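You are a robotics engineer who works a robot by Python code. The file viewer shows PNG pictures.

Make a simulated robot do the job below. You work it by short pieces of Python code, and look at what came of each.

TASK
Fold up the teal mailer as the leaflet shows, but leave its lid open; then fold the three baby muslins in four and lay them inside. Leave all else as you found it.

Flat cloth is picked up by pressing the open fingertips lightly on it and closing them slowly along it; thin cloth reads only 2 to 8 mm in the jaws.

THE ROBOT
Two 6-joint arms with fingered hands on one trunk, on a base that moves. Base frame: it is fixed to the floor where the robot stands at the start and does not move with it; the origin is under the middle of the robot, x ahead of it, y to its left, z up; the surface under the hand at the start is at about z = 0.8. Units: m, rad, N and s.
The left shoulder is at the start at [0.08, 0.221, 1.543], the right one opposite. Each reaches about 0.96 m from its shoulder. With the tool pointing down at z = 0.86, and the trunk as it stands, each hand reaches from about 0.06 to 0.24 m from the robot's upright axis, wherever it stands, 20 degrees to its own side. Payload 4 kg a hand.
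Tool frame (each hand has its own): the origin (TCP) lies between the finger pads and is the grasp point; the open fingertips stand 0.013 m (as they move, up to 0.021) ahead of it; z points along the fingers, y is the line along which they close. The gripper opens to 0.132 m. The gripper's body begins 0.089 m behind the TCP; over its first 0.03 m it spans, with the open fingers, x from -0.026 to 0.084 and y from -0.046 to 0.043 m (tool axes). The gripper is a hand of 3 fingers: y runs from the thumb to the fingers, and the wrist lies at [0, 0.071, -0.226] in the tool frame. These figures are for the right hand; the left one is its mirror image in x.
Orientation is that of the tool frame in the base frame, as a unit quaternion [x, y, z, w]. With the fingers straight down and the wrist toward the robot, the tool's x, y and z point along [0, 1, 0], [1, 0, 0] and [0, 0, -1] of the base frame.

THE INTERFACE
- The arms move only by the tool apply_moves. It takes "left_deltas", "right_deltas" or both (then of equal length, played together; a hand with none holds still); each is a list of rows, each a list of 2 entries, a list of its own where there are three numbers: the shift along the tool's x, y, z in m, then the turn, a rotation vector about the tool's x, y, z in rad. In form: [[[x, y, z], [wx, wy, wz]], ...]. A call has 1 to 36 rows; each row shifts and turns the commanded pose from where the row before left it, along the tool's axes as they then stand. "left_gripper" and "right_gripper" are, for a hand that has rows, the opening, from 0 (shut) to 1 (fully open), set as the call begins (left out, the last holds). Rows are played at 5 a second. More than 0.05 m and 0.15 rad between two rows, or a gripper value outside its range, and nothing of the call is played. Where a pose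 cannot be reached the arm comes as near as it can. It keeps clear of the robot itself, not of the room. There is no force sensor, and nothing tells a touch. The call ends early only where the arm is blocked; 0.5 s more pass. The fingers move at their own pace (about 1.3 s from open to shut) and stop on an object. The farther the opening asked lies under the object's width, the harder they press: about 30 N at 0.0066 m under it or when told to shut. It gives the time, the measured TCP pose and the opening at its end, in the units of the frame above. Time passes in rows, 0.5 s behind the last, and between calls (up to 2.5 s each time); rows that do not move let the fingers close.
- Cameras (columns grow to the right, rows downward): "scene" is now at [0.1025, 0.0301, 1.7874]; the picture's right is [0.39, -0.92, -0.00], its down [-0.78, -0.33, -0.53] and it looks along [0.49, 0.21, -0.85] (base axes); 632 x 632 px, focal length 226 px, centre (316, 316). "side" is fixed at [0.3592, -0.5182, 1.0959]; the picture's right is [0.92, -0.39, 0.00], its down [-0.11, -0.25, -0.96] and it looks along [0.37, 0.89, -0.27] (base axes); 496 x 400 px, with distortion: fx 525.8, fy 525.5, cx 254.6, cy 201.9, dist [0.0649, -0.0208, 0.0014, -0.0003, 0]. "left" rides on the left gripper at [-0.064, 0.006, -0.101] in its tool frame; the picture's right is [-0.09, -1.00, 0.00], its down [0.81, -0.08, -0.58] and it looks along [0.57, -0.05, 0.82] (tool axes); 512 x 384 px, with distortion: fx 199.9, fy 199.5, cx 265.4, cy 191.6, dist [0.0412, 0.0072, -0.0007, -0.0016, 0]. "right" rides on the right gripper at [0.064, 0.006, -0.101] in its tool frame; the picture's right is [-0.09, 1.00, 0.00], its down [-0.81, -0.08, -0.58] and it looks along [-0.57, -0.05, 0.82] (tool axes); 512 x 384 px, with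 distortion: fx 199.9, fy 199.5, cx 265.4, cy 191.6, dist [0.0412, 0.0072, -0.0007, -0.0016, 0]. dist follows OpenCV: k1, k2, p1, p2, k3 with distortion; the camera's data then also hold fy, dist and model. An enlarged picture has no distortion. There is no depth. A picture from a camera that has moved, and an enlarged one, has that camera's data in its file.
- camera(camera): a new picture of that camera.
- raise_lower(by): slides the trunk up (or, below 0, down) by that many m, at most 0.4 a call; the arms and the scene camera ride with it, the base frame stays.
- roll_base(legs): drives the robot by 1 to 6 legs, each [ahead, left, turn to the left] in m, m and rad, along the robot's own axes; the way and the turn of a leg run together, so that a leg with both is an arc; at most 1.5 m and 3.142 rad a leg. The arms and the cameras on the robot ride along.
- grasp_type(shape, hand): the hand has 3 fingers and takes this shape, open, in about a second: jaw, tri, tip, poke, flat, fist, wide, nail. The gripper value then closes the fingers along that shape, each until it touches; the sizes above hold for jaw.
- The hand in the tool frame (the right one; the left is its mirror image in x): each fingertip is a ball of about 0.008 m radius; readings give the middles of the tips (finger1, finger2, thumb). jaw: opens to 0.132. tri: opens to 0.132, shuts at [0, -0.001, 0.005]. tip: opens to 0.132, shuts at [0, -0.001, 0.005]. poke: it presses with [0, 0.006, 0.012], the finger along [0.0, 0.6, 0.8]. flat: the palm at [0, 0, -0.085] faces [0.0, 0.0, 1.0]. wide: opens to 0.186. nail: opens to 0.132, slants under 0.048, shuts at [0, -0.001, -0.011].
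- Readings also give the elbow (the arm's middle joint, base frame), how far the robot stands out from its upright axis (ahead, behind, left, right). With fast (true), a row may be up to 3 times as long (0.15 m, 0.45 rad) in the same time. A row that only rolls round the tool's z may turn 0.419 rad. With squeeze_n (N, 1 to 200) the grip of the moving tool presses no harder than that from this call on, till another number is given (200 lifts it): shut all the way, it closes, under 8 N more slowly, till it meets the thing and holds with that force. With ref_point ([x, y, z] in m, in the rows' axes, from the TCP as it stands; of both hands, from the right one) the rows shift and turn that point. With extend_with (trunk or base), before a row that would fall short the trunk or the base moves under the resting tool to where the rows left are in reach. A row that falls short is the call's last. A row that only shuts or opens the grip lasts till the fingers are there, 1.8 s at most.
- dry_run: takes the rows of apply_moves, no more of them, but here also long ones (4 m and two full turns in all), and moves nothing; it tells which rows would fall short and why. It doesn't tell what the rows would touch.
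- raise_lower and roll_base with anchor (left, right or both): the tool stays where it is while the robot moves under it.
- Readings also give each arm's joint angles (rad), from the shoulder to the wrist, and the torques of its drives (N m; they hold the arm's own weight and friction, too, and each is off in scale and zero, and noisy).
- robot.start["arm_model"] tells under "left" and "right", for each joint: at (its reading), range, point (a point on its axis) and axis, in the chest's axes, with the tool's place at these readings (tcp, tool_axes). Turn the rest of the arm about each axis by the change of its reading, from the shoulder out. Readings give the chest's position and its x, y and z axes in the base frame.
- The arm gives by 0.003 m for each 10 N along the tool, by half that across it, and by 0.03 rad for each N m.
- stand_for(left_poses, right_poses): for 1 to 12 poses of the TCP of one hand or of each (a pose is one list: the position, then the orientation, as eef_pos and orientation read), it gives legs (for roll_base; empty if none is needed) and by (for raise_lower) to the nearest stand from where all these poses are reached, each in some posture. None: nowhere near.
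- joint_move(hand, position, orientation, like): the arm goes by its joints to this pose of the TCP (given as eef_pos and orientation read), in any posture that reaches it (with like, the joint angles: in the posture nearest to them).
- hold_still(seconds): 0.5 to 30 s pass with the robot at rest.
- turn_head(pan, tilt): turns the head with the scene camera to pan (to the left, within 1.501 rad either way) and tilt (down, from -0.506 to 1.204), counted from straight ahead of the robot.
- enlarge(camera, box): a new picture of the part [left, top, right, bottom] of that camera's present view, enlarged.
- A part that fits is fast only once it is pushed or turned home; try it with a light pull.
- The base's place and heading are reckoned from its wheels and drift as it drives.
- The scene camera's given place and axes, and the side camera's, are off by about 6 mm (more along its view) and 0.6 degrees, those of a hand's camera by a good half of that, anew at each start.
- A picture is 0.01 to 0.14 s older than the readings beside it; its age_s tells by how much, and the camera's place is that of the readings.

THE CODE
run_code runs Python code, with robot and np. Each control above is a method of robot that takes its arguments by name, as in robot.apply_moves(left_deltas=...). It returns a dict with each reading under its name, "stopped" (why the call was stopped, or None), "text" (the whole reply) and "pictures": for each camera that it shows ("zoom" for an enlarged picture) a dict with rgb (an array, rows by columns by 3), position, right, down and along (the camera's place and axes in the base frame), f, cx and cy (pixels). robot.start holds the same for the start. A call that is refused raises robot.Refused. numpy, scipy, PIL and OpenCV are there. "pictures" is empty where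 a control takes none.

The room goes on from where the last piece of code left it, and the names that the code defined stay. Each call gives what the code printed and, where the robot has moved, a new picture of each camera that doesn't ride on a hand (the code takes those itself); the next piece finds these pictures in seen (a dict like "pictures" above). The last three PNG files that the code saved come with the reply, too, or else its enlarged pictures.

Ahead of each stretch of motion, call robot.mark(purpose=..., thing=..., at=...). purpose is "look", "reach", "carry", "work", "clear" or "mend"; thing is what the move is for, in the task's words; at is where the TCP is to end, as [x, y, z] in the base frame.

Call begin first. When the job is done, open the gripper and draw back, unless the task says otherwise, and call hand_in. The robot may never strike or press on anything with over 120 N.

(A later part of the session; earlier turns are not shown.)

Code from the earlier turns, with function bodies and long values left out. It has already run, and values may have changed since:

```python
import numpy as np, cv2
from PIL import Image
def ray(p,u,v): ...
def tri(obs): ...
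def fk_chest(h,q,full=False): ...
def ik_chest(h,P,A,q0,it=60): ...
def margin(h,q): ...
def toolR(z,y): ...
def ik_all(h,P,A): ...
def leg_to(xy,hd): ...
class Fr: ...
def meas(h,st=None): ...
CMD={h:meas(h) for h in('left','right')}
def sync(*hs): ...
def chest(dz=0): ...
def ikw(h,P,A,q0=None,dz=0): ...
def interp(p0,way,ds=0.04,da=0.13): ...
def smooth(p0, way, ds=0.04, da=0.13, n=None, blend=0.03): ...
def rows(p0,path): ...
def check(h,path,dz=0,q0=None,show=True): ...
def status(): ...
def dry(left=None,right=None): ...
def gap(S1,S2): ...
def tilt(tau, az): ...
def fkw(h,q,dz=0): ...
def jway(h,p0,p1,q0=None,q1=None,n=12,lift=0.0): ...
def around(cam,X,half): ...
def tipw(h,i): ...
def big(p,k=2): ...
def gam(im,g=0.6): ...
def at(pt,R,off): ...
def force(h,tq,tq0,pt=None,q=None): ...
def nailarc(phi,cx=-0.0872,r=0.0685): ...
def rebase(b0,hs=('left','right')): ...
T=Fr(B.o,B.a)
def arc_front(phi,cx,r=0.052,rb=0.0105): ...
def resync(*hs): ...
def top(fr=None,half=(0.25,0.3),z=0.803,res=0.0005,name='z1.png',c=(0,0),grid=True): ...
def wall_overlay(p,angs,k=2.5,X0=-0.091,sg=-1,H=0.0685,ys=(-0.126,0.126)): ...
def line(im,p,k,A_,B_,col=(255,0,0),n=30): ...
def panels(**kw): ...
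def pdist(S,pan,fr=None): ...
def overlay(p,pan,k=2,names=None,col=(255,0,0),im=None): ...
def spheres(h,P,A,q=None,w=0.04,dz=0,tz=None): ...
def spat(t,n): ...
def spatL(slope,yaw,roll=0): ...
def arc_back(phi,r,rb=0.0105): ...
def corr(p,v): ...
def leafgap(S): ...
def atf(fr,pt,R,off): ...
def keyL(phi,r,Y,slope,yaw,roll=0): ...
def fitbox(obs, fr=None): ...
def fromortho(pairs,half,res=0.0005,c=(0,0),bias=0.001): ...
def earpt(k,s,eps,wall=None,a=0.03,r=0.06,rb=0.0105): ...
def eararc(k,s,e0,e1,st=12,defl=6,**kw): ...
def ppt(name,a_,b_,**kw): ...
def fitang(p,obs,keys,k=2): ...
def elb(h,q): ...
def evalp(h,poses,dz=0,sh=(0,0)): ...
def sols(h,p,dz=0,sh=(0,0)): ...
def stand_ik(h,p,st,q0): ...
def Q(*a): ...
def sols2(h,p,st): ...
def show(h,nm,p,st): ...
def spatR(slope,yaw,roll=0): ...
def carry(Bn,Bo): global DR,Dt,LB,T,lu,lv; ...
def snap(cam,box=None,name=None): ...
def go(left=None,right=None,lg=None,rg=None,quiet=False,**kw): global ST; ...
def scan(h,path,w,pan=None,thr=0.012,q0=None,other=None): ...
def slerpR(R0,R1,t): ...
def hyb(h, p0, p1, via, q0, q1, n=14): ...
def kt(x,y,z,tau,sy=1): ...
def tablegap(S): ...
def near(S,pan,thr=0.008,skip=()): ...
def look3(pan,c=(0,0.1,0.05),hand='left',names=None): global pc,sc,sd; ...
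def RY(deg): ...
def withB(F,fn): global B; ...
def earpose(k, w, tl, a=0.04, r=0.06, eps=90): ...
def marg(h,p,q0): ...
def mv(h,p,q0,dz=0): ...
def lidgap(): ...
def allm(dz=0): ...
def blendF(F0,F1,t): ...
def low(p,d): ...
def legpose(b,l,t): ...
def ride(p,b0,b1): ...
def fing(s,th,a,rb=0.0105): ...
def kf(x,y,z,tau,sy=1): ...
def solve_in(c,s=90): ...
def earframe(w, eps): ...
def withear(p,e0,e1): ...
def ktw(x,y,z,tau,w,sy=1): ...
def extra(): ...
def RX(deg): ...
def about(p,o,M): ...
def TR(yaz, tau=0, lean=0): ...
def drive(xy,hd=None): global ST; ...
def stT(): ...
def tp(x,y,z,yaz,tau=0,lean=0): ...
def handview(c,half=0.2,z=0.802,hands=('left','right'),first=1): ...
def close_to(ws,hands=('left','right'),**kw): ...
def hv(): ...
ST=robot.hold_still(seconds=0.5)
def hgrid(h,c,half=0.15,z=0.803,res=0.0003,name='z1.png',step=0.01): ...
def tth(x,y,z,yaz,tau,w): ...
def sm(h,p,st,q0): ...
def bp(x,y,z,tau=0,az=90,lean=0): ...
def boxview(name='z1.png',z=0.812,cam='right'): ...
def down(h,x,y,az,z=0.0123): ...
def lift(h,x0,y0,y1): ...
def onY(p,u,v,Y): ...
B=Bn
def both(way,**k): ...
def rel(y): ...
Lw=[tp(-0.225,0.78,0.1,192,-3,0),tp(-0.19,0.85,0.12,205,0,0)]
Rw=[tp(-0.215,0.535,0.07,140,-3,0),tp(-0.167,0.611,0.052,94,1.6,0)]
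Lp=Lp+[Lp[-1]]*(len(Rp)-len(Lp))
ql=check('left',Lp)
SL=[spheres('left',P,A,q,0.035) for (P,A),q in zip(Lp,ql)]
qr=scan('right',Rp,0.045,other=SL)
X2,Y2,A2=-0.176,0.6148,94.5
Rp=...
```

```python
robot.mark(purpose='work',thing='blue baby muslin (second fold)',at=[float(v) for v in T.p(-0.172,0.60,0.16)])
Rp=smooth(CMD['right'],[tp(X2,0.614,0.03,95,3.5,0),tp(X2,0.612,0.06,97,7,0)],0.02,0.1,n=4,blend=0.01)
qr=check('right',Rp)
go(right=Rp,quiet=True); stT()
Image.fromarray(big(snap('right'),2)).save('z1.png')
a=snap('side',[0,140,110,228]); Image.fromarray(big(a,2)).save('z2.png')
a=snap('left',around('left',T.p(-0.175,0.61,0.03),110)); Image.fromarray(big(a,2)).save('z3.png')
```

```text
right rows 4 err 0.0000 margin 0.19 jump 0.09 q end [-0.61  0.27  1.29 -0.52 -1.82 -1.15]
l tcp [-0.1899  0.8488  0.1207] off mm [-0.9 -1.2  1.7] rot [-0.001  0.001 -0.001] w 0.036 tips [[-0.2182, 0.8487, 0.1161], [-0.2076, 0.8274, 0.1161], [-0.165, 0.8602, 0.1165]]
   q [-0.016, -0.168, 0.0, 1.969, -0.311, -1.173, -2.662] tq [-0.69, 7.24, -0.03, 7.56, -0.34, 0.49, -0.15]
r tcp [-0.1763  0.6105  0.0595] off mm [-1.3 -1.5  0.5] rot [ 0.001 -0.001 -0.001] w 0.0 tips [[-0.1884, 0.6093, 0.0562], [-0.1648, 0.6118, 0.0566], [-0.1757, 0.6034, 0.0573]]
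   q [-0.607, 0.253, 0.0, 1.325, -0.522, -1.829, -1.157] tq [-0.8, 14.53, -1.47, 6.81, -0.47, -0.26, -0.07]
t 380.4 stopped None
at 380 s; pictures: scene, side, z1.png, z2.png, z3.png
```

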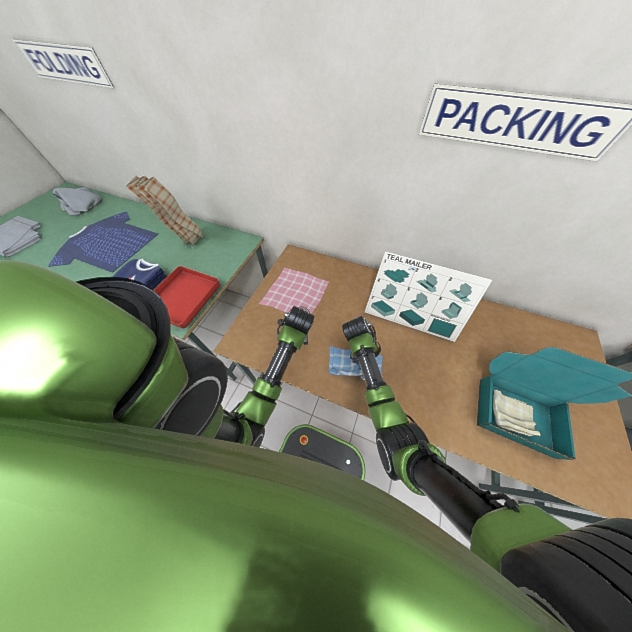

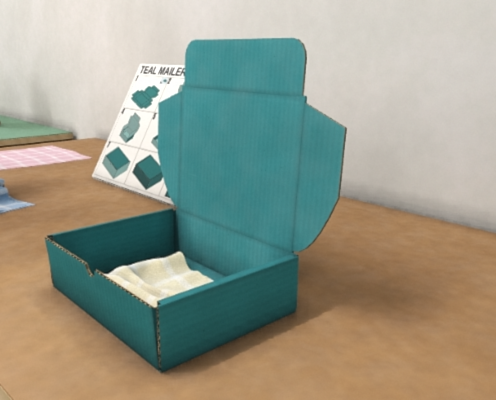

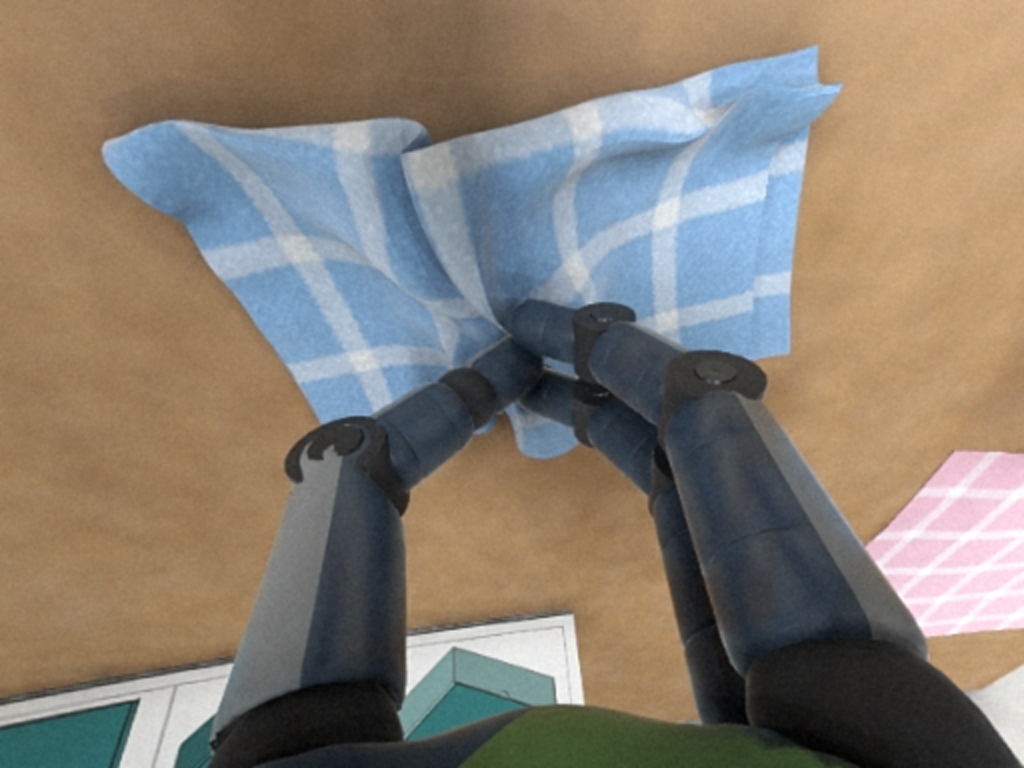

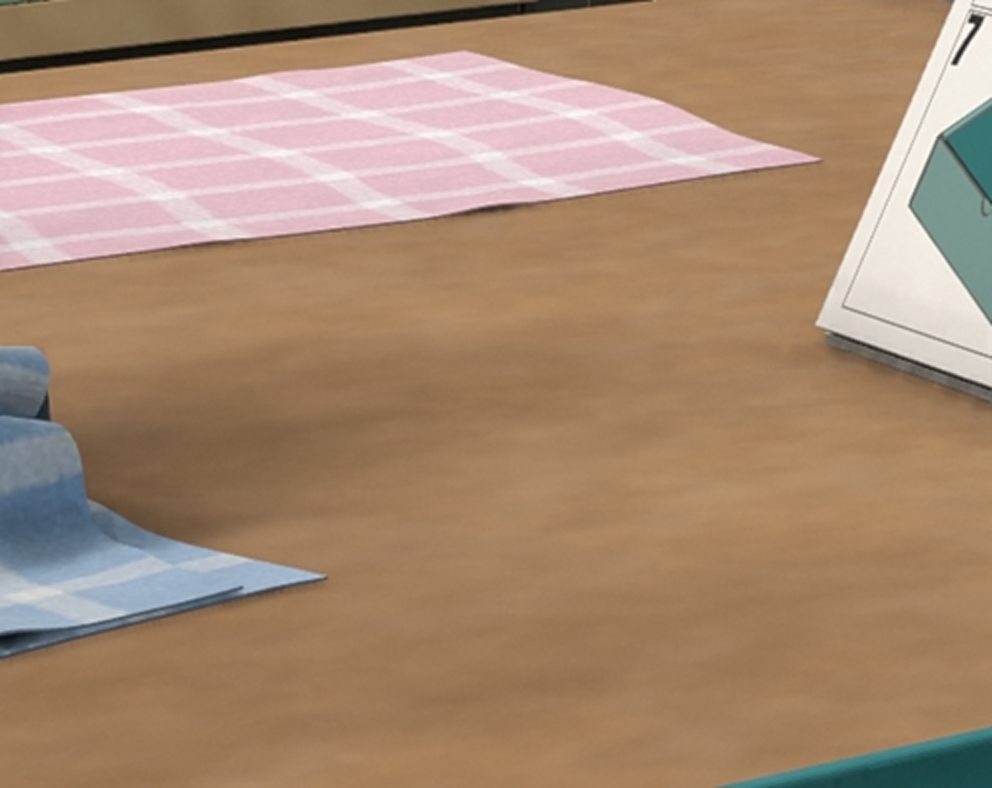

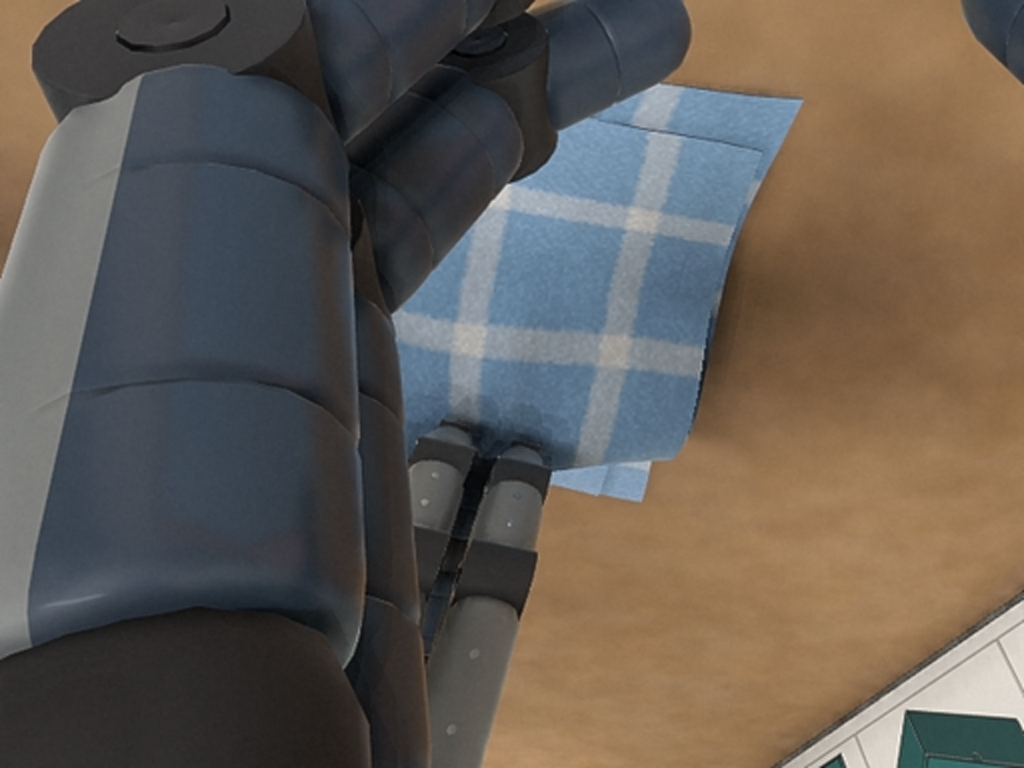

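```python
way=[tp(-0.175,0.608,0.10,102,10,0),tp(-0.172,0.585,0.16,119,8,0),tp(-0.16,0.45,0.205,113,3,0),tp(-0.15,0.3,0.232,101,0,0),bp(-0.005,0.12,0.24),bp(0.005,-0.035,0.236)]
Rp=smooth(CMD['right'],way,0.035,0.1,blend=0.04)
SLs=spheres('left',*CMD['left'],np.array(ST['left_joint angles']),0.035)
qr=scan('right',Rp,0.0,thr=0.02,other=SLs); print([round(margin('right',q),2) for q in qr])
dry(right=Rp)
```

```text
right rows 23 err 0.0000 margin 0.13 jump 0.15 q end [ 0.66  0.57  1.33 -0.55 -1.46 -2.27]
[np.float64(0.17), np.float64(0.15), np.float64(0.14), np.float64(0.14), np.float64(0.14), np.float64(0.13), np.float64(0.13), np.float64(0.13), np.float64(0.14), np.float64(0.14), np.float64(0.15), np.float64(0.17), np.float64(0.18), np.float64(0.21), np.float64(0.23), np.float64(0.25), np.float64(0.28), np.float64(0.31), np.float64(0.35), np.float64(0.41), np.float64(0.46), np.float64(0.52), np.float64(0.55)]
every row is in reach
right fingertips at the last pose, as now bent (base frame): [[0.51, 0.046, 1.031], [0.533, 0.053, 1.031], [0.524, 0.043, 1.033]]
at 380 s; pictures: scene, side
```

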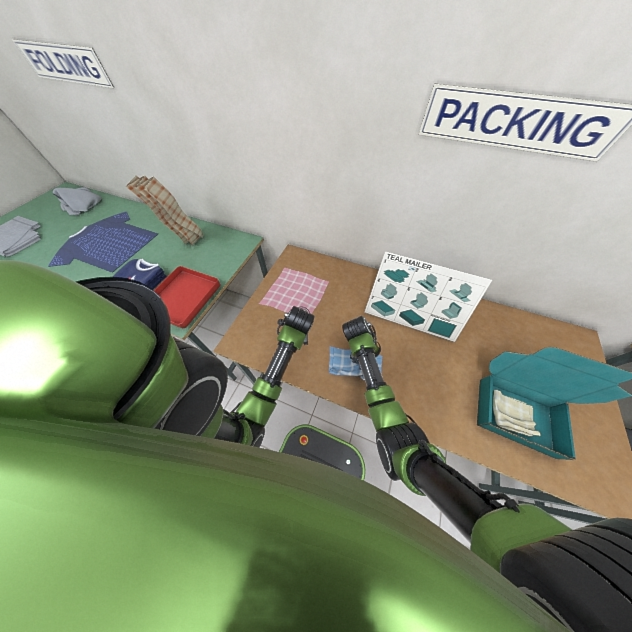

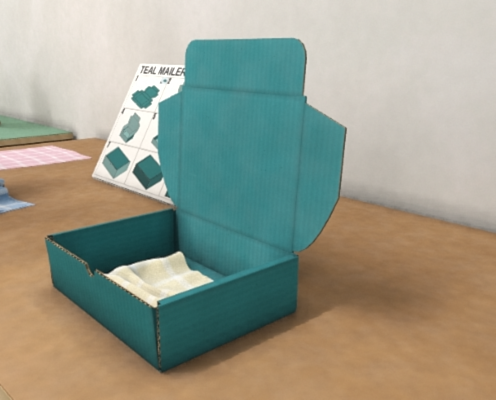

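```python
robot.mark(purpose='carry',thing='blue baby muslin',at=[float(v) for v in B.p(0.005,0.03,0.05)])
way=[tp(-0.175,0.608,0.10,102,10,0),tp(-0.172,0.585,0.16,119,8,0),tp(-0.16,0.45,0.205,113,3,0),tp(-0.15,0.3,0.232,101,0,0),bp(-0.008,0.22,0.238,0,95)]
Rp=smooth(CMD['right'],way,0.035,0.1,blend=0.04); check('right',Rp)
go(right=Rp,quiet=True); status()
Image.fromarray(big(snap('right'),2)).save('z1.png')
a=snap('side',around('side',B.p(-0.008,0.22,0.165),80)); Image.fromarray(big(a,2)).save('z2.png'); ps=a
a=snap('left',around('left',B.p(-0.008,0.22,0.165),50)); Image.fromarray(big(a,2)).save('z3.png')
```

```text
right rows 16 err 0.0000 margin 0.13 jump 0.14 q end [ 0.21  0.25  1.83 -0.69 -1.8  -2.1 ]
left tcp [-0.0813  0.8493  0.121 ] off mm [-1. -2.  2.] rot [ 0.001  0.002 -0.001] w 0.036
   tips [[-0.1097, 0.8483, 0.1164], [-0.0984, 0.8274, 0.1163], [-0.0568, 0.8613, 0.1169]] tool [[-0.0118, 0.0258, 0.0046], [0.012, 0.0251, 0.0047], [0.0002, -0.0273, 0.0041]]
   q [-0.016, -0.168, 0.0, 1.969, -0.311, -1.173, -2.662] tq [-0.71, 7.15, -0.08, 7.5, -0.3, 0.39, -0.22]
right tcp [-0.0084  0.2169  0.2367] off mm [-1.4 -3.1 -0.3] rot [ 0.006  0.001 -0.002] w 0.0
   tips [[-0.0204, 0.2143, 0.2329], [0.0041, 0.2155, 0.2331], [-0.008, 0.2097, 0.2354]] tool [[0.0121, -0.0016, 0.0038], [-0.0124, -0.0025, 0.0036], [0.0002, -0.0073, 0.0013]]
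   q [0.223, 0.243, 0.0, 1.847, -0.681, -1.798, -2.112] tq [-0.62, 14.14, -1.33, 6.37, -0.59, 0.34, -0.09]
t 384.2 stopped None chest [-0.1923, 0.4707, 1.4821] [-0.1935, 0.4712, 0.355]
at 385 s; pictures: scene, side, z1.png, z2.png, z3.png
```

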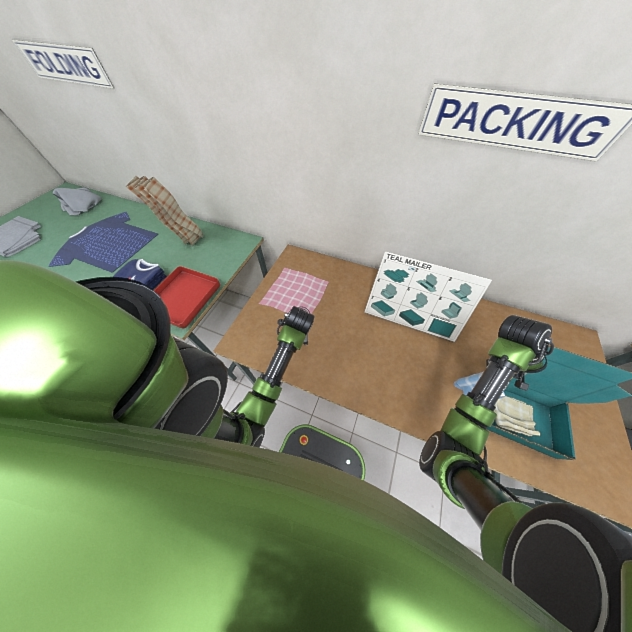

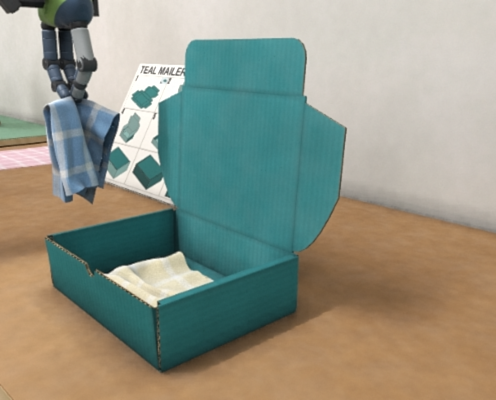

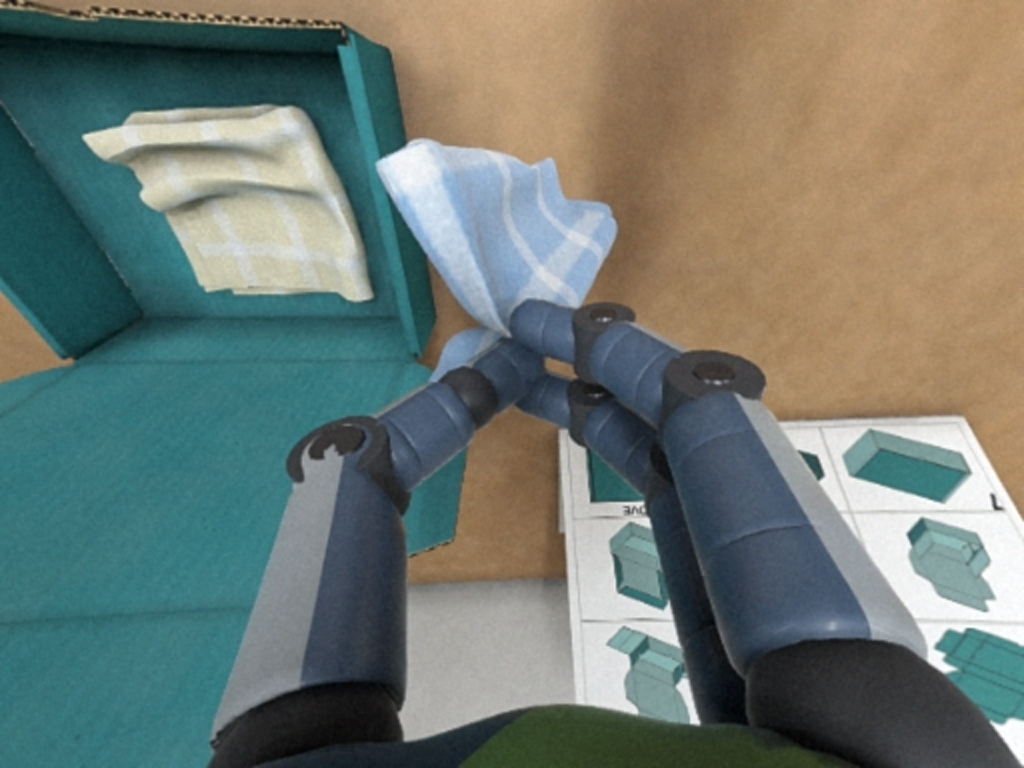

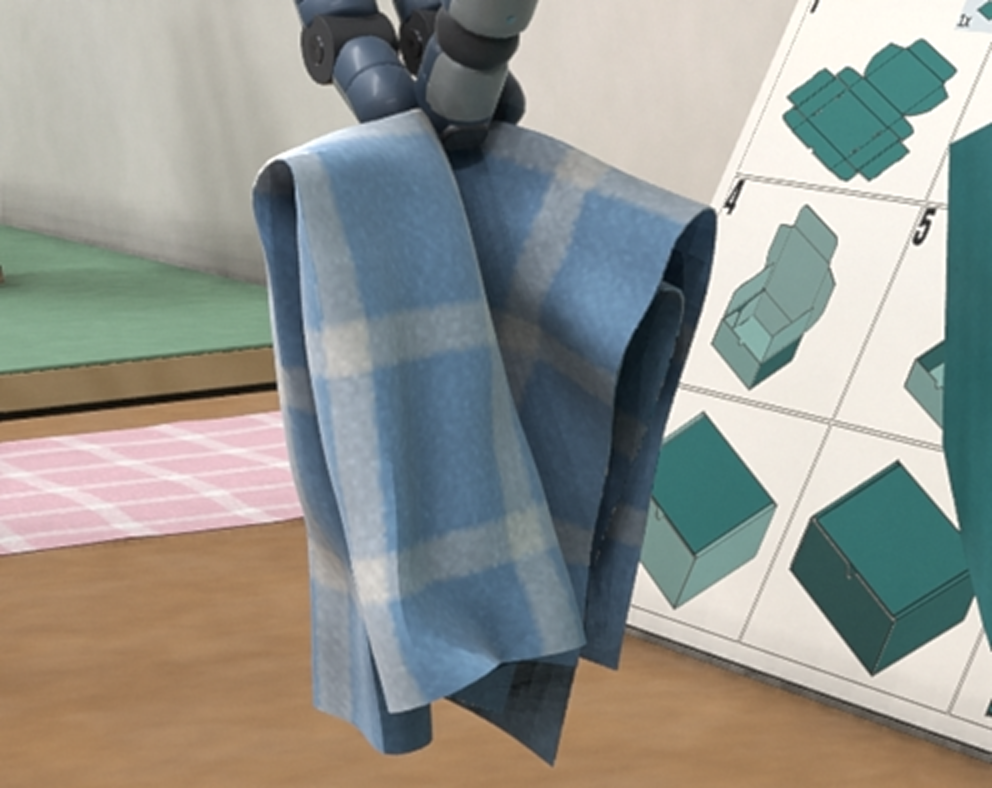

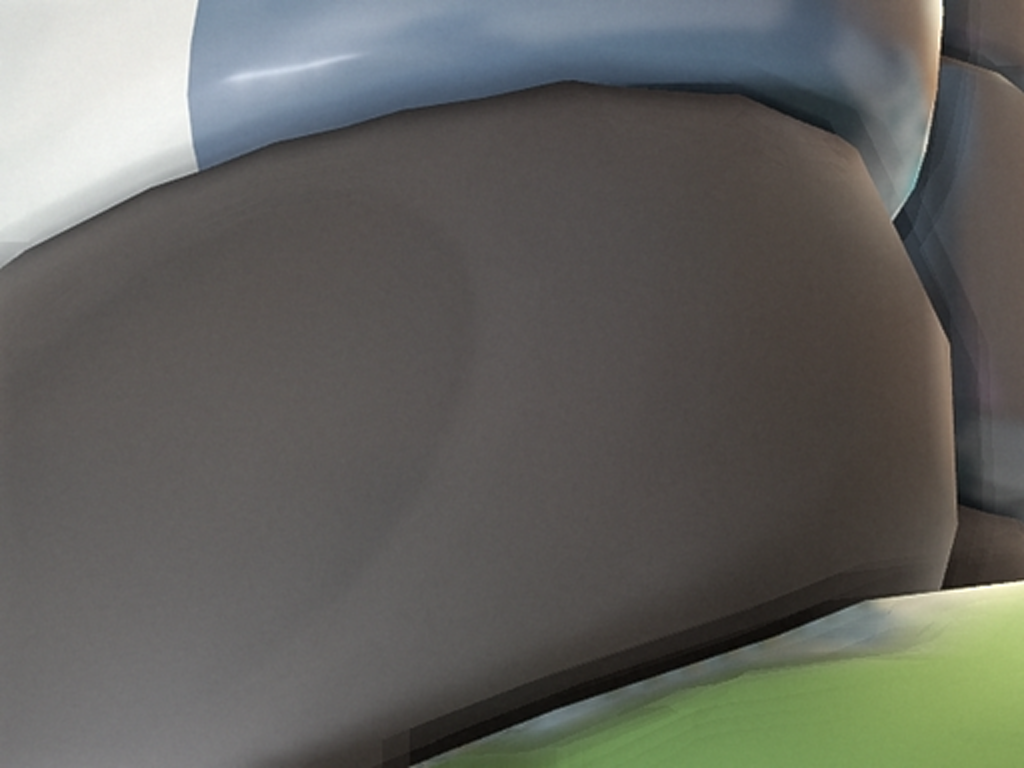

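```python
def onB(p,u,v,ax,val):
    o,d=ray(p,u,v); o=B.inv(o); d=d@B.R; return (o+d*(val-o[ax])/d[ax]).round(3)
for nm,u,v in[('tcp',462,135),('lowest',553,765),('far',617,668),('near L',385,753),('near R',390,712),('bulge',583,647),('fold near',265,170),('fold far',712,212)]:
    print(nm,[onB(ps,u/2,v/2,1,Y).tolist() for Y in(0.17,0.195,0.22,0.245)])
sc=snap('scene',around('scene',B.p(-0.008,0.22,0.16),35)); Image.fromarray(np.asarray(sc['rgb'])).save('z1.png')
a=snap('right',[170,50,330,200]); Image.fromarray(big(a,2)).save('z2.png')
```

```text
tcp [[-0.022, 0.17, 0.232], [-0.01, 0.195, 0.229], [0.001, 0.22, 0.227], [0.013, 0.245, 0.224]]
lowest [[-0.013, 0.17, 0.086], [-0.001, 0.195, 0.078], [0.011, 0.22, 0.07], [0.023, 0.245, 0.062]]
far [[0.005, 0.17, 0.107], [0.018, 0.195, 0.099], [0.03, 0.22, 0.092], [0.043, 0.245, 0.085]]
near L [[-0.052, 0.17, 0.097], [-0.042, 0.195, 0.089], [-0.031, 0.22, 0.082], [-0.021, 0.245, 0.074]]
near R [[-0.05, 0.17, 0.106], [-0.04, 0.195, 0.099], [-0.029, 0.22, 0.091], [-0.019, 0.245, 0.084]]
bulge [[-0.003, 0.17, 0.113], [0.009, 0.195, 0.106], [0.022, 0.22, 0.099], [0.034, 0.245, 0.092]]
fold near [[-0.066, 0.17, 0.227], [-0.056, 0.195, 0.225], [-0.046, 0.22, 0.222], [-0.036, 0.245, 0.219]]
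fold far [[0.037, 0.17, 0.211], [0.051, 0.195, 0.207], [0.065, 0.22, 0.204], [0.078, 0.245, 0.201]]
at 385 s; pictures: z1.png, z2.png
```

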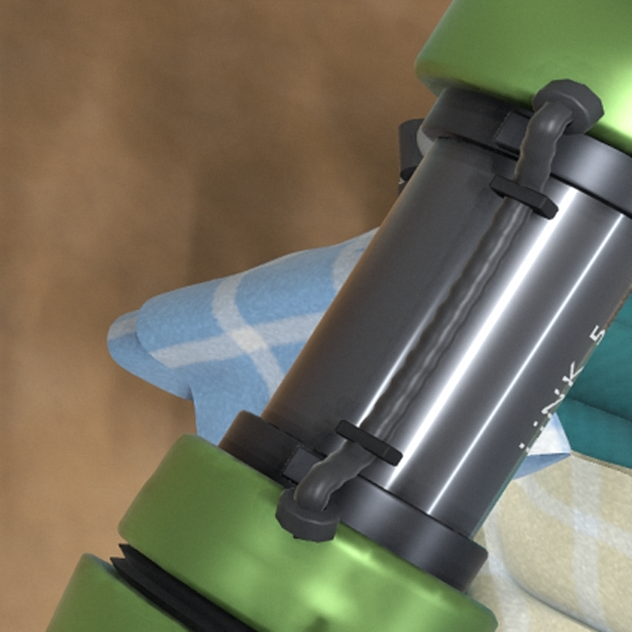

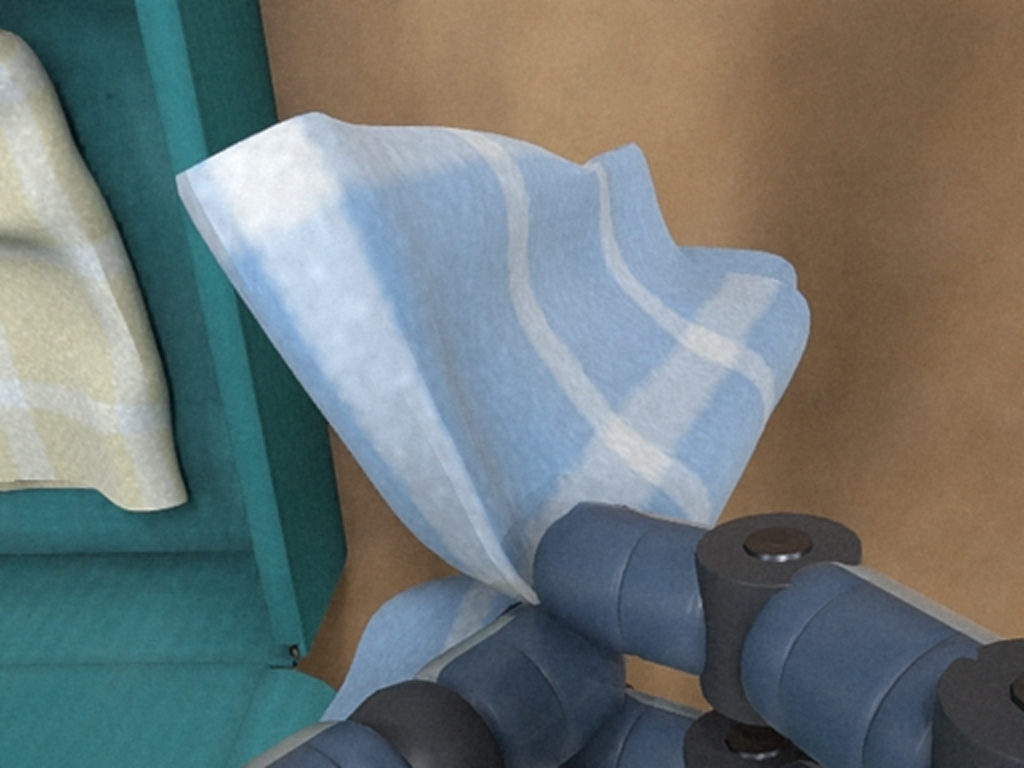

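```python
X,e=tri([(a,800/2,290/2),(sc,110,345)]); print('left bulge',B.inv(X).round(3),e)
X,e=tri([(a,637/2,145/2),(ps,315/2,708/2)]); print('left near corner',B.inv(X).round(3),e)
X,e=tri([(a,182/2,180/2),(ps,290/2,165/2)]); print('fold near',B.inv(X).round(3),e)
XB=-0.004
way1=[bp(XB,0.205,0.19,3,93),bp(XB,0.165,0.15,8,91),bp(XB,0.115,0.125,12,90),bp(XB,0.06,0.105,14,90)]
way2=[bp(XB,0.01,0.087,13,90),bp(XB,-0.025,0.068,9,90),bp(XB,-0.047,0.048,5,90)]
R1=smooth(CMD['right'],way1,0.025,0.1,blend=0.025); R2=smooth(R1[-1],way2,0.02,0.1,blend=0.015)
qr=scan('right',R1+R2,0.0,thr=0.02); print([round(margin('right',q),2) for q in qr],len(R1),len(R2))
print(near(spheres('right',*R2[-1],qr[-1],0.028),panels(),0.03))
```

```text
left bulge [-0.019  0.264  0.1  ] [1.2594741468491175, 1.4001883936937134]
left near corner [-0.046  0.228  0.094] [3.872895027055468, 3.1686372424670295]
fold near [-0.058  0.179  0.227] [5.006252486554535, 2.195748158789027]
right rows 18 err 0.0000 margin 0.23 jump 0.10 q end [ 0.71  0.68  0.6  -0.58 -0.94 -1.99]
17 [-0.003 -0.047  0.047] uR:17(#5) vR:17(#5)   
[np.float64(0.23), np.float64(0.28), np.float64(0.32), np.float64(0.37), np.float64(0.42), np.float64(0.46), np.float64(0.51), np.float64(0.55), np.float64(0.61), np.float64(0.63), np.float64(0.65), np.float64(0.7), np.float64(0.75), np.float64(0.8), np.float64(0.82), np.float64(0.73), np.float64(0.63), np.float64(0.56)] 10 8
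base:29(#0) fR:22(#5) bR:24(#5) sR:15(#5) uR:9(#5) vR:9(#5)
at 385 s; pictures: none, as the robot has not moved
```

```python
robot.mark(purpose='carry',thing='blue baby muslin',at=[float(v) for v in B.p(XB,-0.047,0.048)])
go(right=R1,quiet=True); status()
Image.fromarray(big(snap('right'),2)).save('z1.png')
a=snap('side',around('side',B.p(0,0.09,0.07),90)); Image.fromarray(big(a,2)).save('z2.png')
sc=snap('scene',around('scene',B.p(0,0.09,0.07),45)); Image.fromarray(np.asarray(sc['rgb'])).save('z3.png')
```

```text
left tcp [-0.0812  0.8488  0.121 ] off mm [-0.8 -2.5  2. ] rot [ 0.001  0.002 -0.001] w 0.036
   tips [[-0.1095, 0.8479, 0.1164], [-0.0983, 0.8269, 0.1163], [-0.0567, 0.8609, 0.1169]] tool [[-0.0118, 0.0258, 0.0046], [0.012, 0.0251, 0.0047], [0.0002, -0.0273, 0.0041]]
   q [-0.016, -0.168, 0.0, 1.969, -0.311, -1.173, -2.662] tq [-0.53, 6.73, -0.13, 7.55, -0.35, 0.45, -0.22]
right tcp [-0.0037  0.0588  0.1025] off mm [-0.7 -1.2 -1.5] rot [ 0.003 -0.004 -0.004] w 0.0
   tips [[-0.0158, 0.0582, 0.0984], [0.0083, 0.0556, 0.0998], [-0.0033, 0.0517, 0.0987]] tool [[0.0121, -0.0016, 0.0038], [-0.012, -0.0037, 0.0019], [-0.0004, -0.0078, 0.002]]
   q [0.621, 0.435, 0.0, 1.194, -0.375, -1.374, -2.133] tq [-1.0, 17.79, -1.46, 7.13, -0.41, 0.13, -0.02]
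t 388.4 stopped None chest [-0.1919, 0.4701, 1.4821] [-0.1935, 0.4712, 0.355]
at 389 s; pictures: scene, side, z1.png, z2.png, z3.png
```

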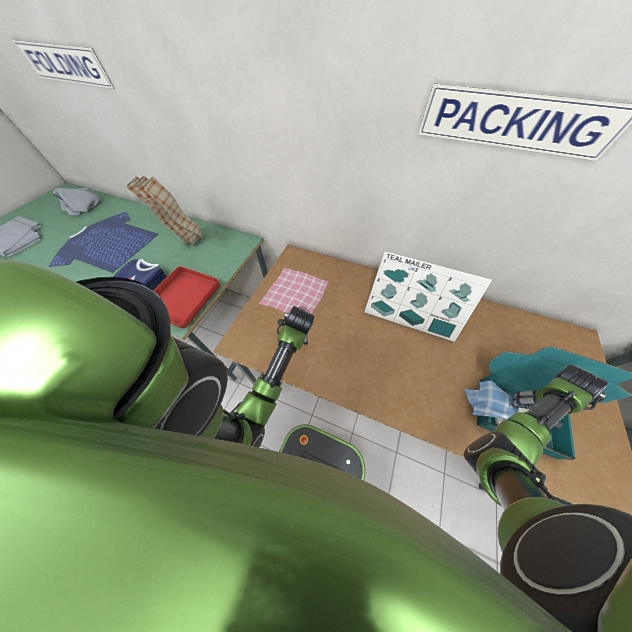

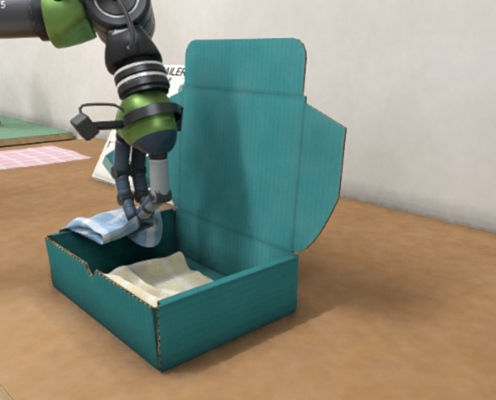

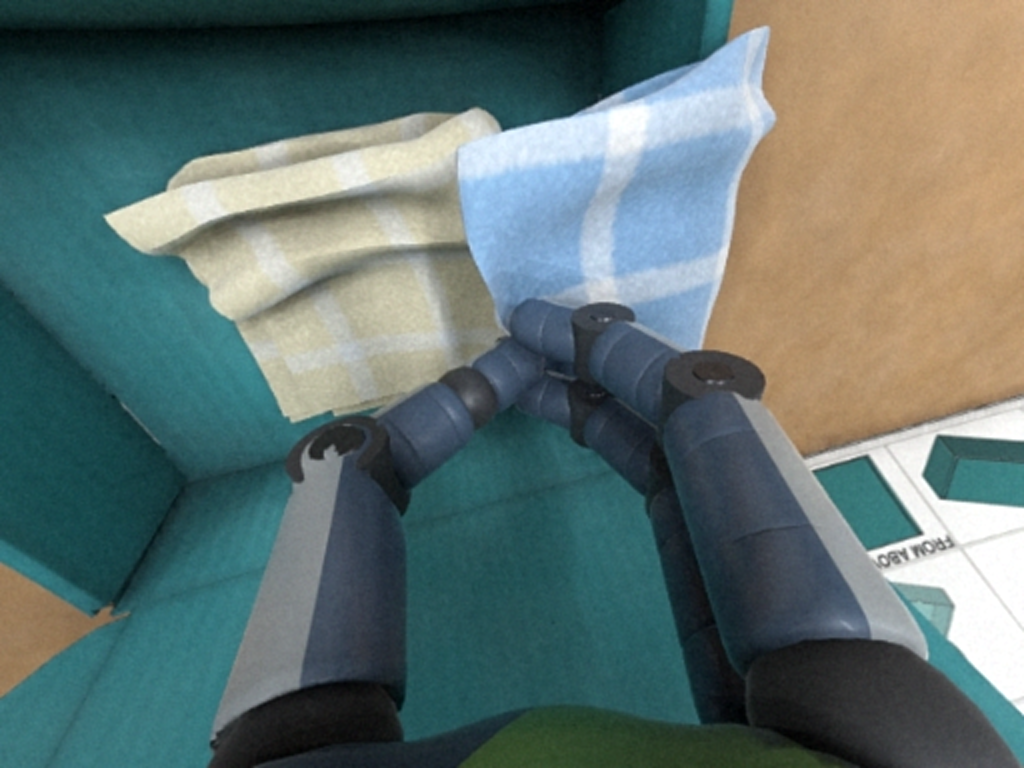

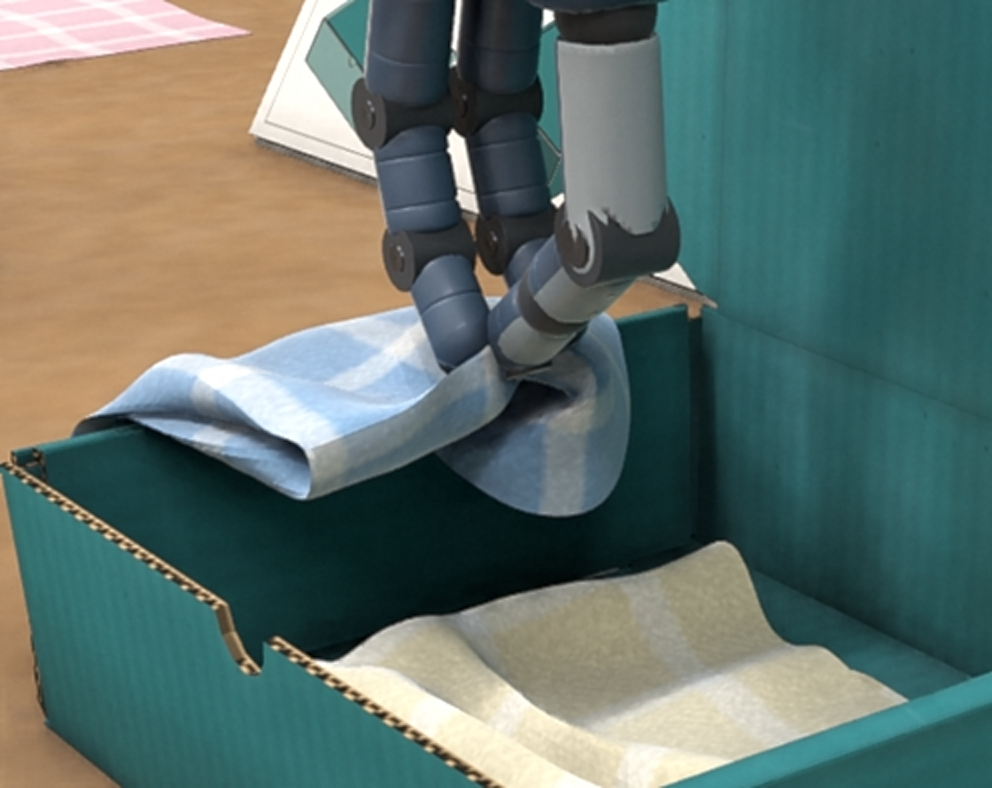

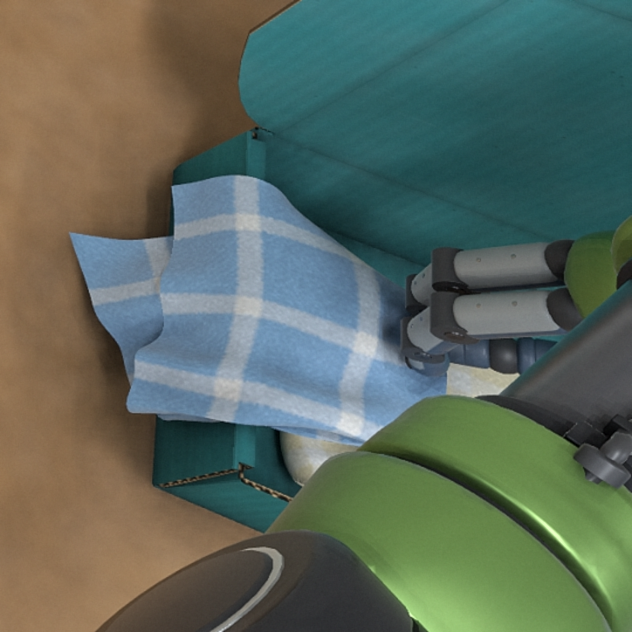

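```python
a=snap('side',around('side',B.p(0.0,0.07,0.08),55)); Image.fromarray(gam(big(a,2),0.8)).save('z1.png'); ps=a
pr=snap('right',[180,120,420,300]); Image.fromarray(gam(big(pr,2),0.8)).save('z2.png')
for nm,u,v in[('top far corner',172,186),('top near corner',128,410),('low corner',70,233)]:
    print(nm,[onB(sc,u,v,2,z).tolist() for z in(0.02,0.04,0.06,0.08)])
print(B.inv(np.array(ps['position'])),B.inv(np.array(sc['position'])))
```

```text
top far corner [[0.071, 0.138, 0.02], [0.059, 0.148, 0.04], [0.048, 0.159, 0.06], [0.037, 0.17, 0.08]]
top near corner [[-0.065, 0.151, 0.02], [-0.074, 0.162, 0.04], [-0.082, 0.172, 0.06], [-0.09, 0.182, 0.08]]
low corner [[0.019, 0.188, 0.02], [0.009, 0.197, 0.04], [-0.001, 0.207, 0.06], [-0.011, 0.217, 0.08]]
[-0.3368 -0.514   0.3046] [-0.4374  0.6215  0.9267]
at 389 s; pictures: z1.png, z2.png
```

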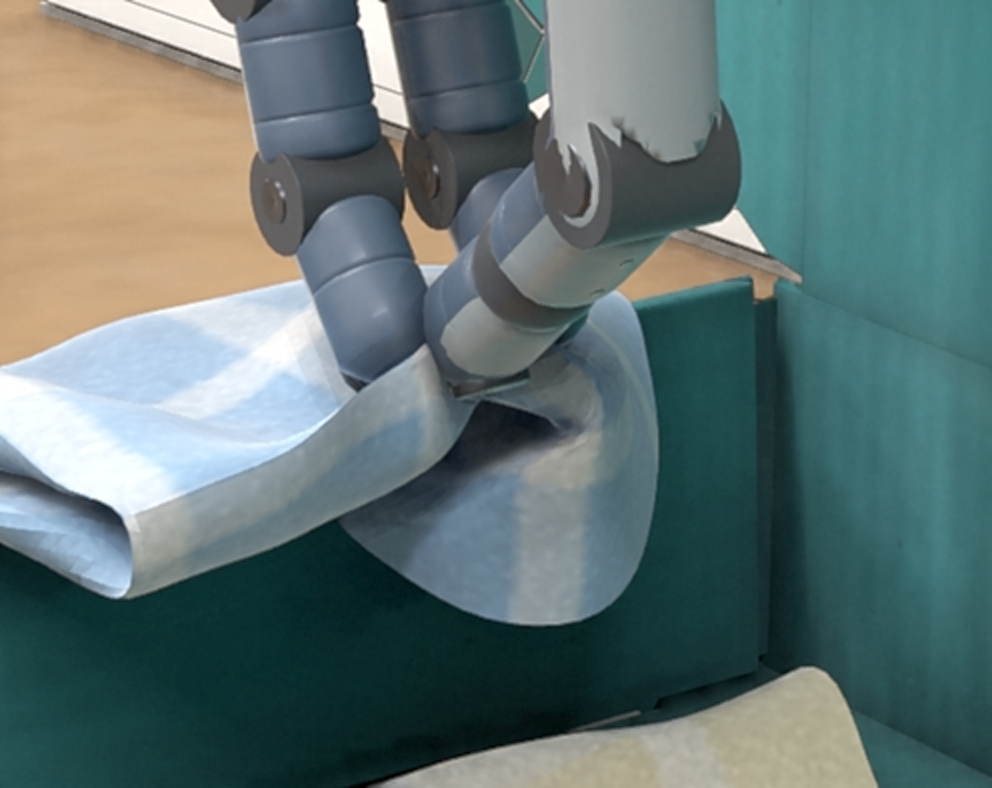

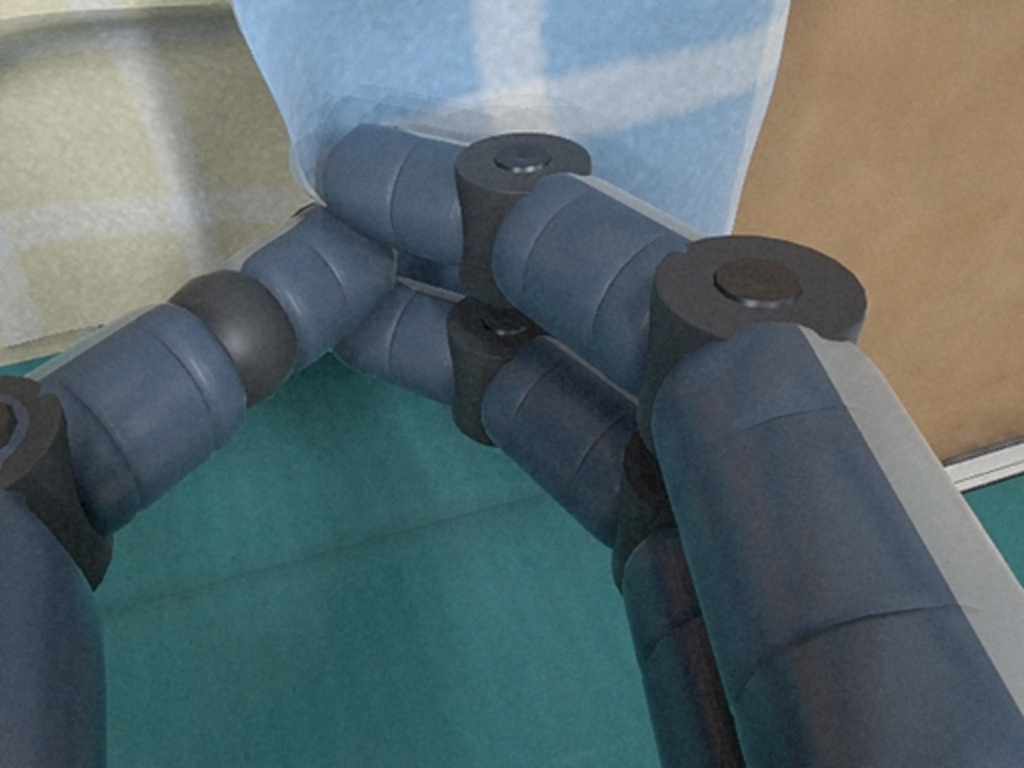

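```python
robot.mark(purpose='mend',thing='blue baby muslin (under flap pleated)',at=[float(v) for v in B.p(0.0,-0.045,0.215)])
R1=smooth(CMD['right'],[bp(-0.002,0.058,0.15,9,90),bp(0,0.035,0.205,4,90),bp(0,-0.045,0.215,0,90)],0.025,0.1,blend=0.03)
qr=scan('right',R1,0.0,thr=0.02)
go(right=R1,quiet=True); status()
Image.fromarray(big(snap('right'),2)).save('z1.png')
a=snap('side',around('side',B.p(0,-0.04,0.13),100)); Image.fromarray(gam(big(a,2),0.85)).save('z2.png'); ps=a
sc=snap('scene',around('scene',B.p(0,-0.03,0.1),45)); Image.fromarray(np.asarray(sc['rgb'])).save('z3.png')
```

```text
right rows 9 err 0.0000 margin 0.49 jump 0.08 q end [ 0.68  0.56  1.29 -0.55 -1.4  -2.25]
left tcp [-0.0812  0.8486  0.1211] off mm [-0.9 -2.6  2.1] rot [ 0.001  0.002 -0.001] w 0.036
   tips [[-0.1096, 0.8477, 0.1165], [-0.0983, 0.8267, 0.1164], [-0.0567, 0.8607, 0.117]] tool [[-0.0118, 0.0258, 0.0046], [0.012, 0.0251, 0.0047], [0.0002, -0.0273, 0.0041]]
   q [-0.016, -0.168, 0.0, 1.969, -0.311, -1.173, -2.662] tq [-0.68, 7.17, 0.1, 7.3, -0.36, 0.47, -0.26]
right tcp [-0.0003 -0.0473  0.2127] off mm [-1.3 -2.4 -1.3] rot [ 0.006 -0.001 -0.002] w 0.0
   tips [[-0.0124, -0.0489, 0.2089], [0.0117, -0.0511, 0.2108], [-0.001, -0.0549, 0.2116]] tool [[0.0121, -0.0016, 0.0038], [-0.012, -0.0037, 0.0019], [0.0007, -0.0076, 0.0011]]
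   q [0.689, 0.553, 0.0, 1.297, -0.536, -1.401, -2.262] tq [-0.66, 20.15, -1.26, 7.18, -0.57, 0.46, -0.05]
t 391.0 stopped None chest [-0.1917, 0.4698, 1.4821] [-0.1935, 0.4712, 0.355]
at 392 s; pictures: scene, side, z1.png, z2.png, z3.png
```

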